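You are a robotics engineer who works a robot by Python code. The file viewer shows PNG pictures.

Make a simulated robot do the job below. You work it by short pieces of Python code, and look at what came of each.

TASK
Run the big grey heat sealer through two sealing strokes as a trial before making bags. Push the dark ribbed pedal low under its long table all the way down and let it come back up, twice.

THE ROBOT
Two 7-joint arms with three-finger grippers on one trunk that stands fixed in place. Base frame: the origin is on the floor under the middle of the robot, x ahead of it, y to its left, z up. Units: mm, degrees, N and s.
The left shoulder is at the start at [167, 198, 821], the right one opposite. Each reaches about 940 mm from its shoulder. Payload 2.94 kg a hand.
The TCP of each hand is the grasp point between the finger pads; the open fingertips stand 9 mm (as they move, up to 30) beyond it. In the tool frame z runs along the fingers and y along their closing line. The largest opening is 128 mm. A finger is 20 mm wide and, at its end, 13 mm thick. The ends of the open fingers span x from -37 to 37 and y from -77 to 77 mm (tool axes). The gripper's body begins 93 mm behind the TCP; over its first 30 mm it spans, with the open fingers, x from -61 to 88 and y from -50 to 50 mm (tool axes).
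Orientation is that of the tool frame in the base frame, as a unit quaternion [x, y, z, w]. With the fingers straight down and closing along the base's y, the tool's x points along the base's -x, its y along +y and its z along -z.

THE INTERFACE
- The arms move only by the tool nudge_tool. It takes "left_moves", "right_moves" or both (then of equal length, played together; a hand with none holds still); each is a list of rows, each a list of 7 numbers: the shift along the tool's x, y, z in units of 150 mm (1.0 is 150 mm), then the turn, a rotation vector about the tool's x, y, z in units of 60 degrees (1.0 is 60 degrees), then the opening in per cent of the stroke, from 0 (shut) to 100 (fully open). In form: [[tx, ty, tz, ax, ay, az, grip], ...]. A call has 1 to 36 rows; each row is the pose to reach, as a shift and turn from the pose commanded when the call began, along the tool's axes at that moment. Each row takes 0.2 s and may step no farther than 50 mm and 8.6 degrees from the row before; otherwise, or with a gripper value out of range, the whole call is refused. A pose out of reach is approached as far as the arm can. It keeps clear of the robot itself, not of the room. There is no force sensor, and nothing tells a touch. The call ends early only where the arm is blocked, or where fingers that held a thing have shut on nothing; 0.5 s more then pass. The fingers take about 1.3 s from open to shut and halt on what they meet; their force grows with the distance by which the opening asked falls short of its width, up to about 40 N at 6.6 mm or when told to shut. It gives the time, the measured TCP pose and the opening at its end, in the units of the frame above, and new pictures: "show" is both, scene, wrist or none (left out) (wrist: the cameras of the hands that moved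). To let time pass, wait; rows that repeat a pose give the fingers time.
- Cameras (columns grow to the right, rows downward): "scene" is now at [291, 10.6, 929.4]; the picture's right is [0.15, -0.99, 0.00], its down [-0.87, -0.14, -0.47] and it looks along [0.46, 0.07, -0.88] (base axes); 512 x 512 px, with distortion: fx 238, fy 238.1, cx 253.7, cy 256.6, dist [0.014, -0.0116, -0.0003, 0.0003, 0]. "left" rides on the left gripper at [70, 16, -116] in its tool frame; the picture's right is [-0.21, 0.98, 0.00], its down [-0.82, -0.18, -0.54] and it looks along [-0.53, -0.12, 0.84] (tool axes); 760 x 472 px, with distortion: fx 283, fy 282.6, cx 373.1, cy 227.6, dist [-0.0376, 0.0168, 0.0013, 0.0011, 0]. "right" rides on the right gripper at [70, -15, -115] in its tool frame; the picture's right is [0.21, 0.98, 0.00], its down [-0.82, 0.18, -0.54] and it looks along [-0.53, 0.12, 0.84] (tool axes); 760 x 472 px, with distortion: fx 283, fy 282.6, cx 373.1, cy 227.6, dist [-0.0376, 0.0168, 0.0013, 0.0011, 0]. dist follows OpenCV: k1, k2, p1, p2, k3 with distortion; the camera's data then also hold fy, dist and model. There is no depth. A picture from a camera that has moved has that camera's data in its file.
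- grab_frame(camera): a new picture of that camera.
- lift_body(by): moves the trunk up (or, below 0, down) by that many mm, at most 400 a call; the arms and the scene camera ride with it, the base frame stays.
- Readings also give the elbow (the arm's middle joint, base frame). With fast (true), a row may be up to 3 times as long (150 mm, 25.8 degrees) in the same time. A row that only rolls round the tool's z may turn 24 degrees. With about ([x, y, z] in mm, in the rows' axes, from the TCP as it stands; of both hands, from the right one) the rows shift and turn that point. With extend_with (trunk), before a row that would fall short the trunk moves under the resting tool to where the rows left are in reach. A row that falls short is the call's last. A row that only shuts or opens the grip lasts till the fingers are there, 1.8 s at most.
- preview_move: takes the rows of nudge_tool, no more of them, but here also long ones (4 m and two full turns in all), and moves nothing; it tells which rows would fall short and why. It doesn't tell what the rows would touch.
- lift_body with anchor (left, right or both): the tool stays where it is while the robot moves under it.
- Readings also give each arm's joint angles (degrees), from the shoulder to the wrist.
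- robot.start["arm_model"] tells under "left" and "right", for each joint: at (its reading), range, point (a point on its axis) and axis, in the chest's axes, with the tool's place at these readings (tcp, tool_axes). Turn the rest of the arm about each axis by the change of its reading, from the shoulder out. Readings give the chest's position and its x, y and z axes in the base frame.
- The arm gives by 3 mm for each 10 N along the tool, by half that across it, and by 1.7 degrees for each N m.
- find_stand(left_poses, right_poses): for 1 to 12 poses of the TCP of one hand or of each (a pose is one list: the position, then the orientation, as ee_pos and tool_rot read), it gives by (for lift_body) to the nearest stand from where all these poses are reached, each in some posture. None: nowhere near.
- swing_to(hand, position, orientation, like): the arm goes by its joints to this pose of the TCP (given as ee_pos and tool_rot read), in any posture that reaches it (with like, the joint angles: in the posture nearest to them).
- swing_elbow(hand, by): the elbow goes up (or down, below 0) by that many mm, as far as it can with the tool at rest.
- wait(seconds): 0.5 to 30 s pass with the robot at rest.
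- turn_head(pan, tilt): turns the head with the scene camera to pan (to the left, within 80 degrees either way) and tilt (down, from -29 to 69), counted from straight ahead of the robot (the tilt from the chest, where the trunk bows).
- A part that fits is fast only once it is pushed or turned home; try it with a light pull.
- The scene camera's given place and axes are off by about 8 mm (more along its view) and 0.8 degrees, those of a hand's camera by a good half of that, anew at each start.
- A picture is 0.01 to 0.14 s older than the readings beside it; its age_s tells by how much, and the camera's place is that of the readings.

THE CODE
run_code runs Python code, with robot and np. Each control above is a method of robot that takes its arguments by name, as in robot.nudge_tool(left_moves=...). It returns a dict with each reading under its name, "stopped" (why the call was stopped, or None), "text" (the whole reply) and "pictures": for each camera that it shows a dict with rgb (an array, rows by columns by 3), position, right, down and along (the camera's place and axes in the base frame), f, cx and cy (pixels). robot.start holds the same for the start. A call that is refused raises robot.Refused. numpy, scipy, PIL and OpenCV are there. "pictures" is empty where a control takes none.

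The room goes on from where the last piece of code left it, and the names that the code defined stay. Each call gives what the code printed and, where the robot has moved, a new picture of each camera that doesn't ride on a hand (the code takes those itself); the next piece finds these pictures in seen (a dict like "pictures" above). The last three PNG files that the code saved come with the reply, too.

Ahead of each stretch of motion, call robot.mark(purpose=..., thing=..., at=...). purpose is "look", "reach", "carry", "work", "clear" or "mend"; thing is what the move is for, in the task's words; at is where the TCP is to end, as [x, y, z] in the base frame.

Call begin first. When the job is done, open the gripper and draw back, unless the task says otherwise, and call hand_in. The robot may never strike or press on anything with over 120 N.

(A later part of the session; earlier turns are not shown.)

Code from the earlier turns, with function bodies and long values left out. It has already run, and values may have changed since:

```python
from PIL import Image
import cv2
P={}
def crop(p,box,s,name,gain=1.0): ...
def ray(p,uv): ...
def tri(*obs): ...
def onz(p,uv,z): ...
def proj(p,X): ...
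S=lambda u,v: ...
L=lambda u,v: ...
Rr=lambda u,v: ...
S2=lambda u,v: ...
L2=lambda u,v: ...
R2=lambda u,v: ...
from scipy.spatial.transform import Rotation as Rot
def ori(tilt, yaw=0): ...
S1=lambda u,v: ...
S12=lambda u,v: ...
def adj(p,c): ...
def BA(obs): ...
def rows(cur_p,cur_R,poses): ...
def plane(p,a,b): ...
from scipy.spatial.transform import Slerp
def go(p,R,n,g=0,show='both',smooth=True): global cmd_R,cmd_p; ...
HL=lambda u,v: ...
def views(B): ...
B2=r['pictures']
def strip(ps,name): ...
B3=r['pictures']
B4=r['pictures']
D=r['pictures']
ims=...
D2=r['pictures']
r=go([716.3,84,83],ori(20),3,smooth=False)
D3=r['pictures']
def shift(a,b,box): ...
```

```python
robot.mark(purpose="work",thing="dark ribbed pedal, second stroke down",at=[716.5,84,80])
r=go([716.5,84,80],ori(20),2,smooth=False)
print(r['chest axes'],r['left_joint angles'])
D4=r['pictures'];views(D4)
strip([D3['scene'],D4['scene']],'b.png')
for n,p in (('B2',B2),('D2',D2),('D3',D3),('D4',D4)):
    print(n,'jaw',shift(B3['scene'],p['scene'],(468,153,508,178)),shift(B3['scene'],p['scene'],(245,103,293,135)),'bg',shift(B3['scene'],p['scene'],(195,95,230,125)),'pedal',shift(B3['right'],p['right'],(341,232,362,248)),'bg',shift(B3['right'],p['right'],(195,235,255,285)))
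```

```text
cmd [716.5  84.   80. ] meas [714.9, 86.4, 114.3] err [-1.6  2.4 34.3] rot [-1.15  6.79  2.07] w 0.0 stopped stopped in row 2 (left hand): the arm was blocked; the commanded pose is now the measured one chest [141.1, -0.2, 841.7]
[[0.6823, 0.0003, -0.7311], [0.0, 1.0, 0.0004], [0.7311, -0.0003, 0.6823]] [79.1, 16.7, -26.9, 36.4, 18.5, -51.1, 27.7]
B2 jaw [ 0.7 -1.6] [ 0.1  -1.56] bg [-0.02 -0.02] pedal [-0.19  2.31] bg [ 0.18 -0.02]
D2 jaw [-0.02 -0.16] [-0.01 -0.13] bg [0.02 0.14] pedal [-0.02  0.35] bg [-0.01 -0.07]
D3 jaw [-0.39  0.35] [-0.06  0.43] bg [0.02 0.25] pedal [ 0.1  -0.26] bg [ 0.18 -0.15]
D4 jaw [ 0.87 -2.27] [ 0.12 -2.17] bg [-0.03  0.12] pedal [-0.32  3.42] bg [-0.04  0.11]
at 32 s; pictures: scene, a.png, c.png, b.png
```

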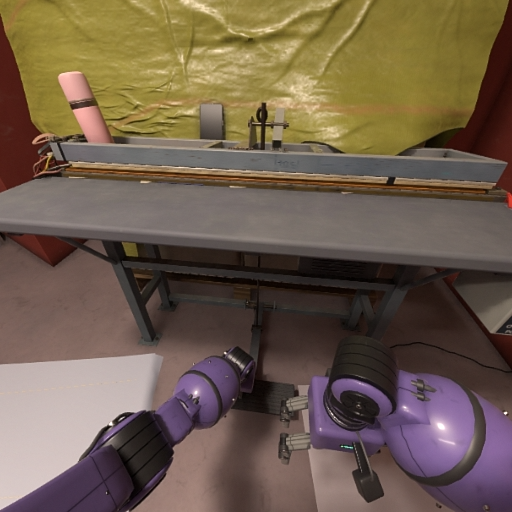

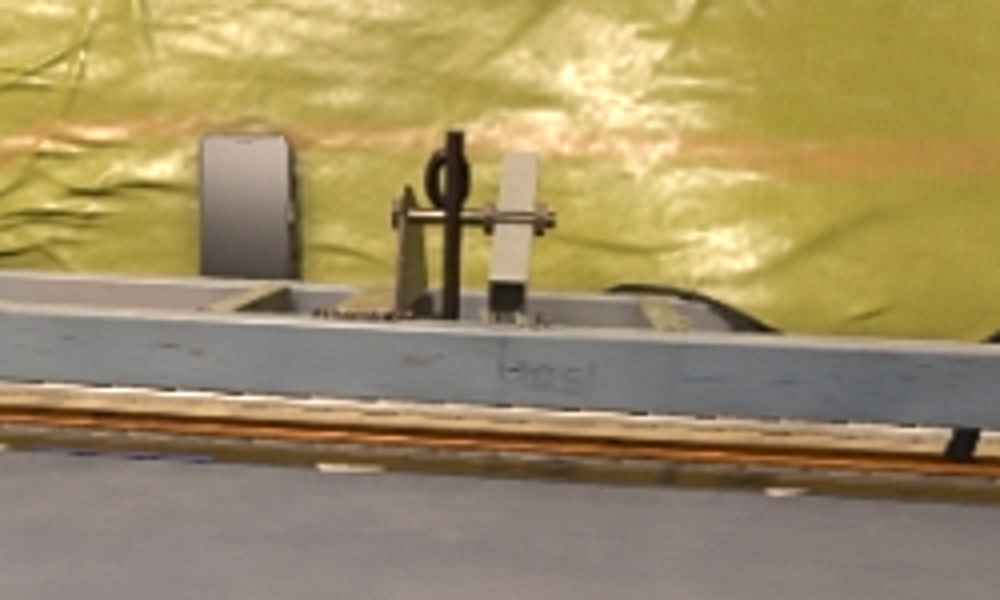

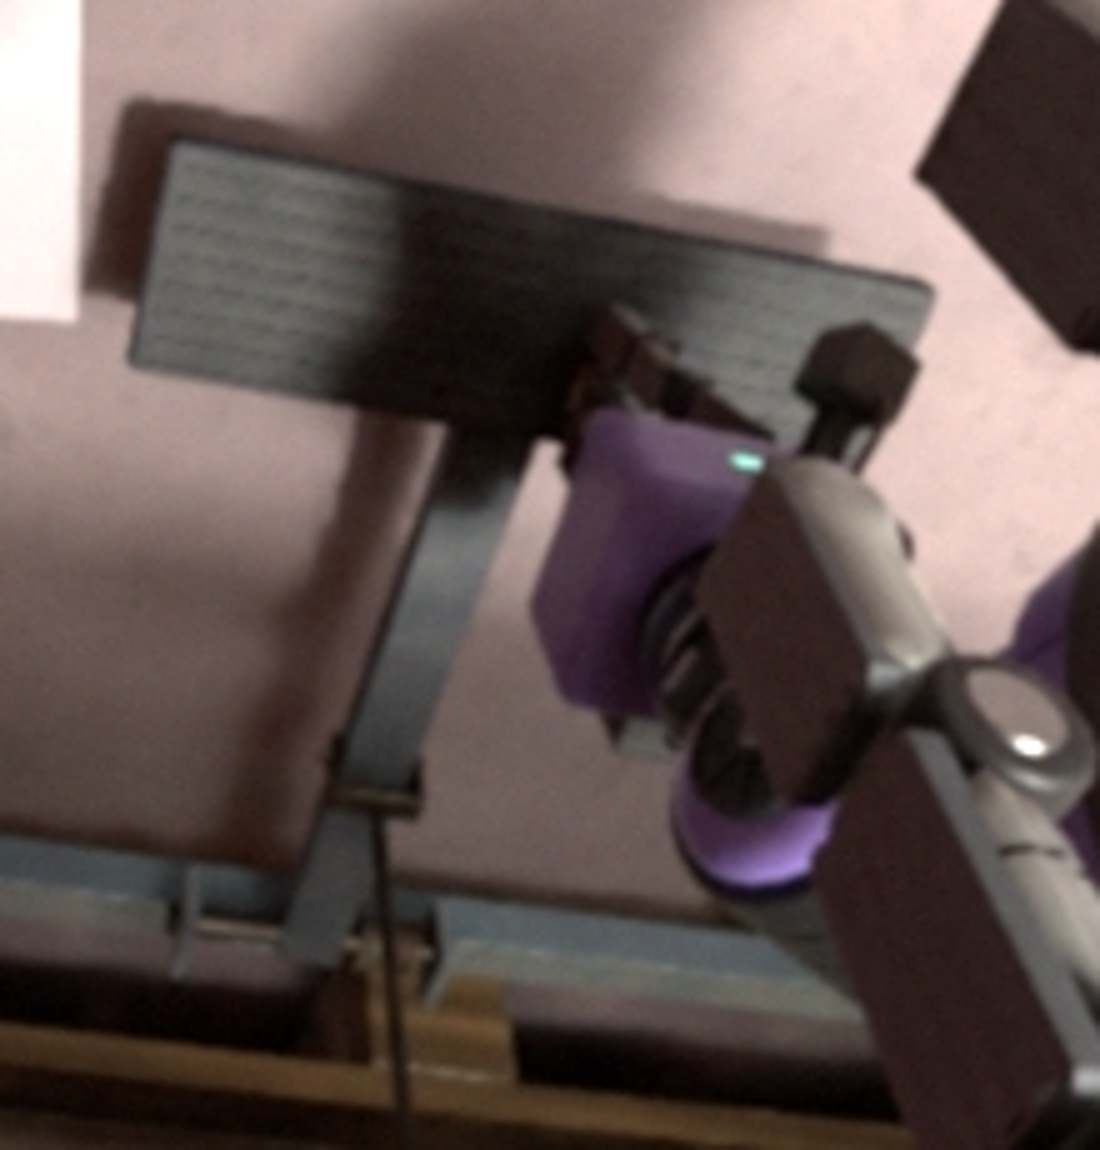

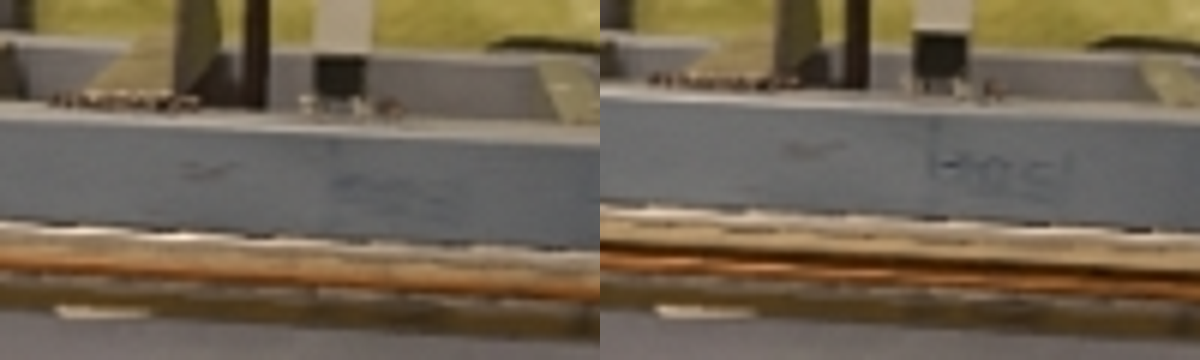

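```python
cmd_p=np.array([716.,87,99.]);cmd_R=ori(20)*Rot.from_rotvec(np.radians([-0.9,4.2,1.3]))
end=np.array([510,225,370.])
ss=lambda s:(lambda t:t*t*(3-2*t))(min(1,max(0,s)))
sl=Slerp([0,1],Rot.concatenate([cmd_R,ori(10)]))
ps=[];n=22
for i in range(1,n+1):
    z=99+(end[2]-99)*ss(i/n);h=ss((i-10)/12)
    xy=cmd_p[:2]+(end[:2]-cmd_p[:2])*h
    ps.append(([xy[0],xy[1],z],sl(h),0 if i<13 else 100))
rw=rows(cmd_p,cmd_R,ps)
print(robot.preview_move(left_moves=rw)['text'])
robot.mark(purpose="clear",thing="dark ribbed pedal, let it come back up",at=list(map(float,end)))
r=robot.nudge_tool(left_moves=rw,show='both');print(r['text'])
E=r['pictures'];views(E)
print('jaw',shift(P['s1'],E['scene'],(245,85,293,128)),'pedal',shift(P['right'],E['right'],(338,250,362,272)))
```

```text
every row is in reach
time: 36.6
left_ee_pos: [507.6, 226.6, 369.2]
left_tool_rot: [0.0, 0.996, -0.002, 0.091]
left_width: 128.1
left_joint angles: [38.9, 45.1, -7.6, 127.5, 32.1, -97.3, 38.6]
left_elbow: [198.2, 425.8, 537.4]
right_ee_pos: [475.9, -108.6, 450.3]
right_tool_rot: [0.0, 1.0, 0.001, 0.0]
right_width: 128.1
right_joint angles: [65.0, 48.1, -29.3, 133.3, 51.4, -115.2, 69.7]
right_elbow: [343.1, -392.1, 562.8]
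left joints allow a turn about the tool's z of: [250.0, -120.0]
trunk travel left (down, up): [-52.0, 495.0]
chest position: [143.8, -0.0, 841.4]
chest axes: [[0.6802, 0.0, -0.733], [0.0, 1.0, 0.0], [0.733, 0.0, 0.6802]]
head pan, tilt: [7.1, 35.9]
jaw [-0.    0.16] pedal [0.03 0.02]
at 37 s; pictures: scene, b.png, a.png, c.png
```

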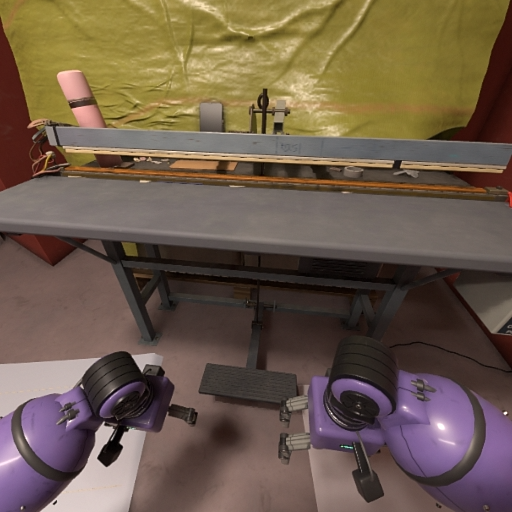

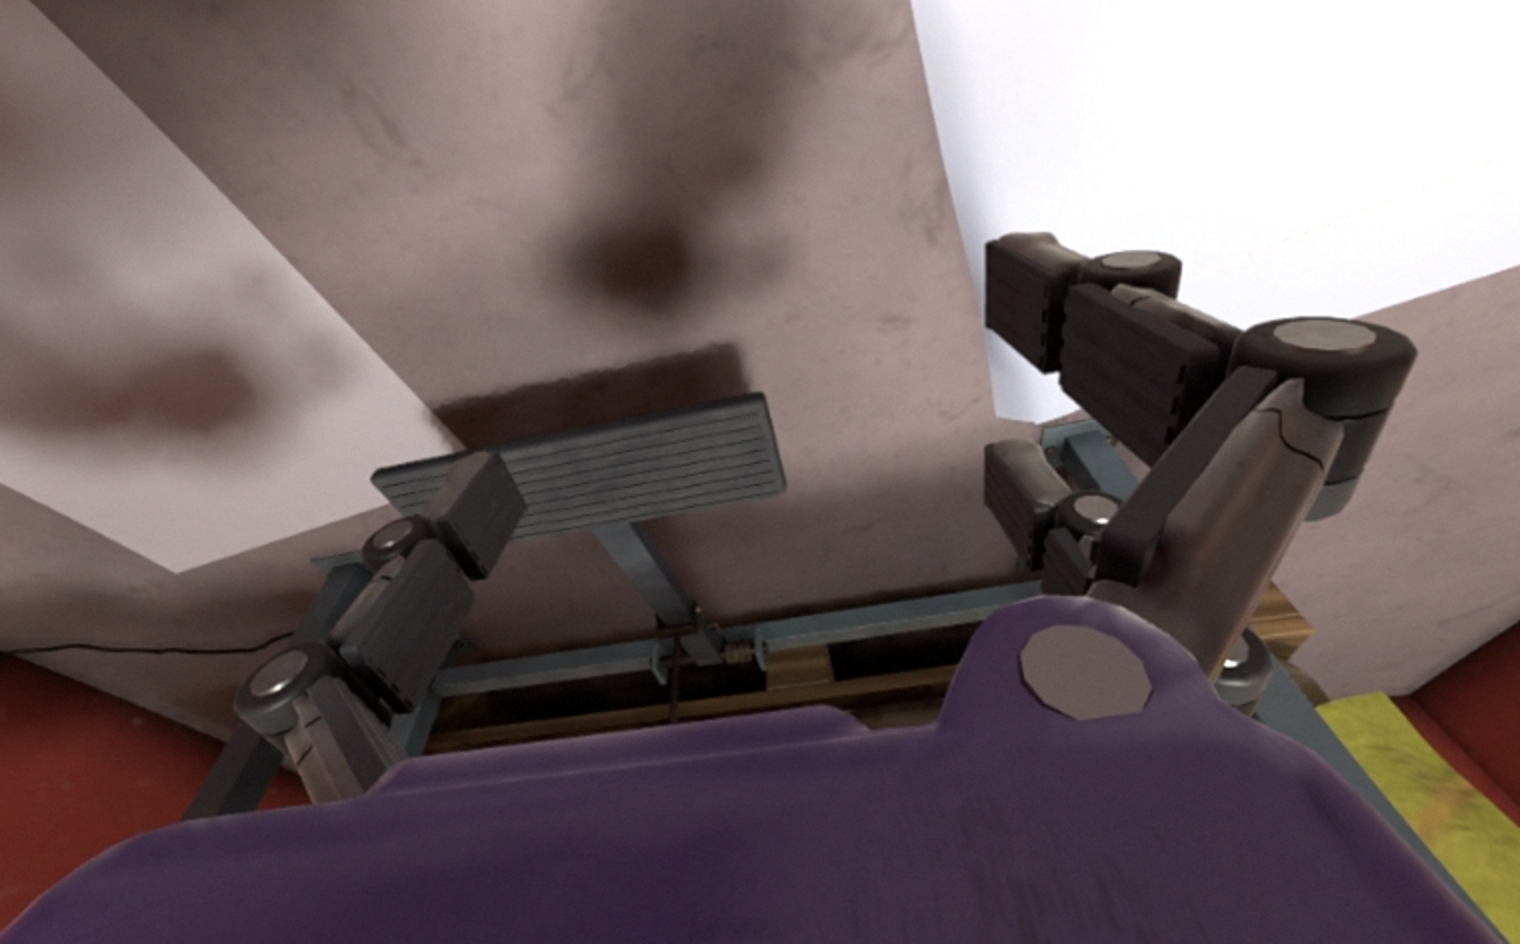

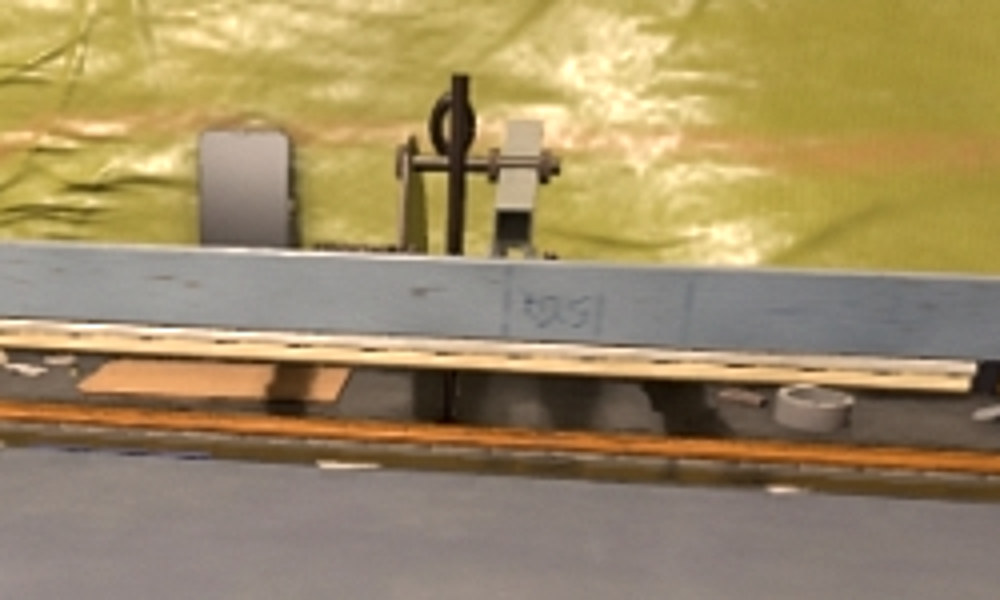

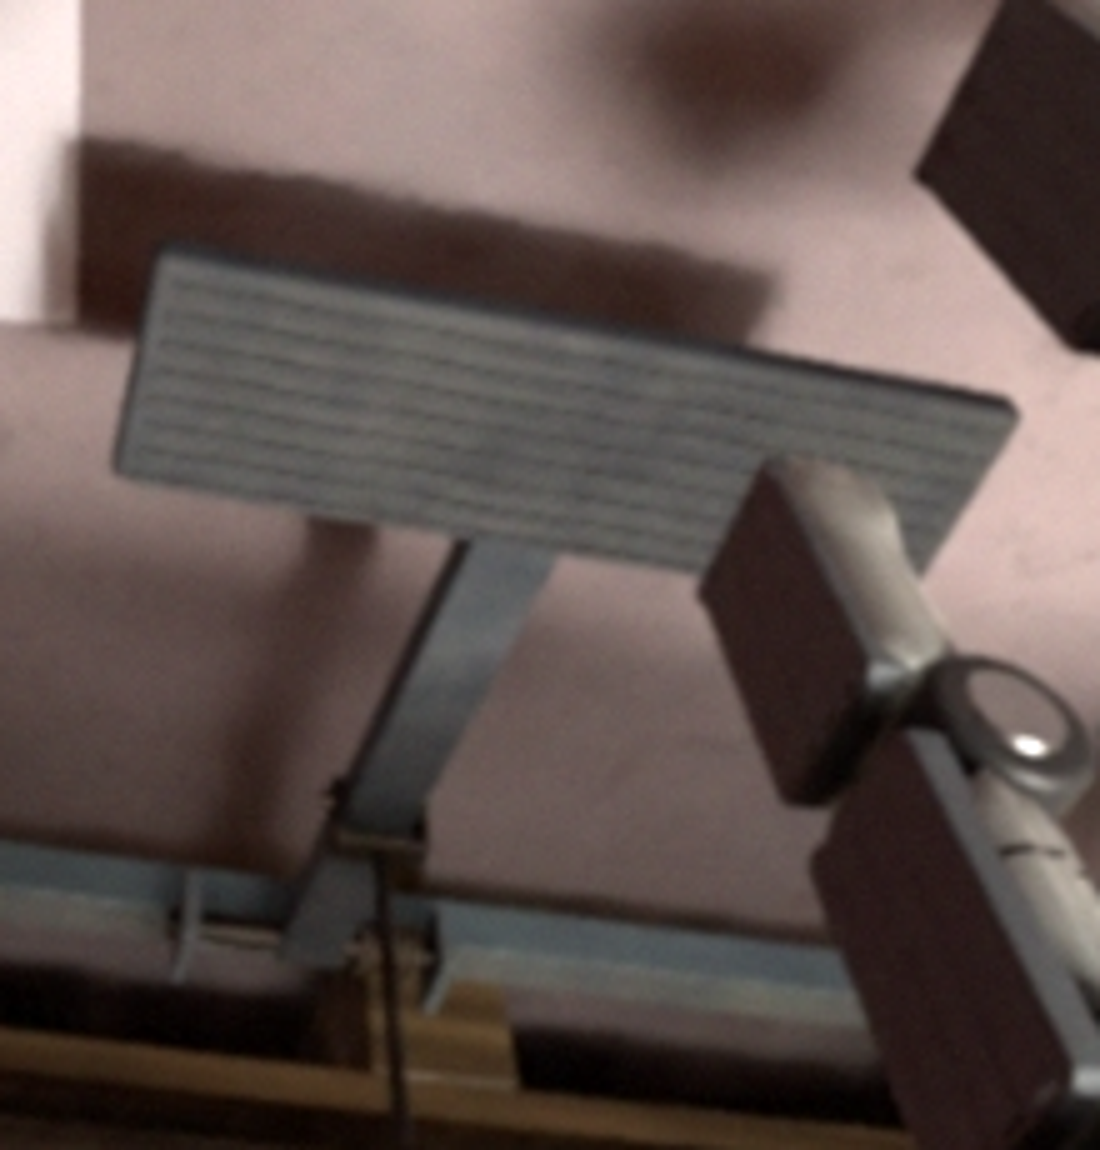

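Request:
hand_in()

```text
Handed in.
```

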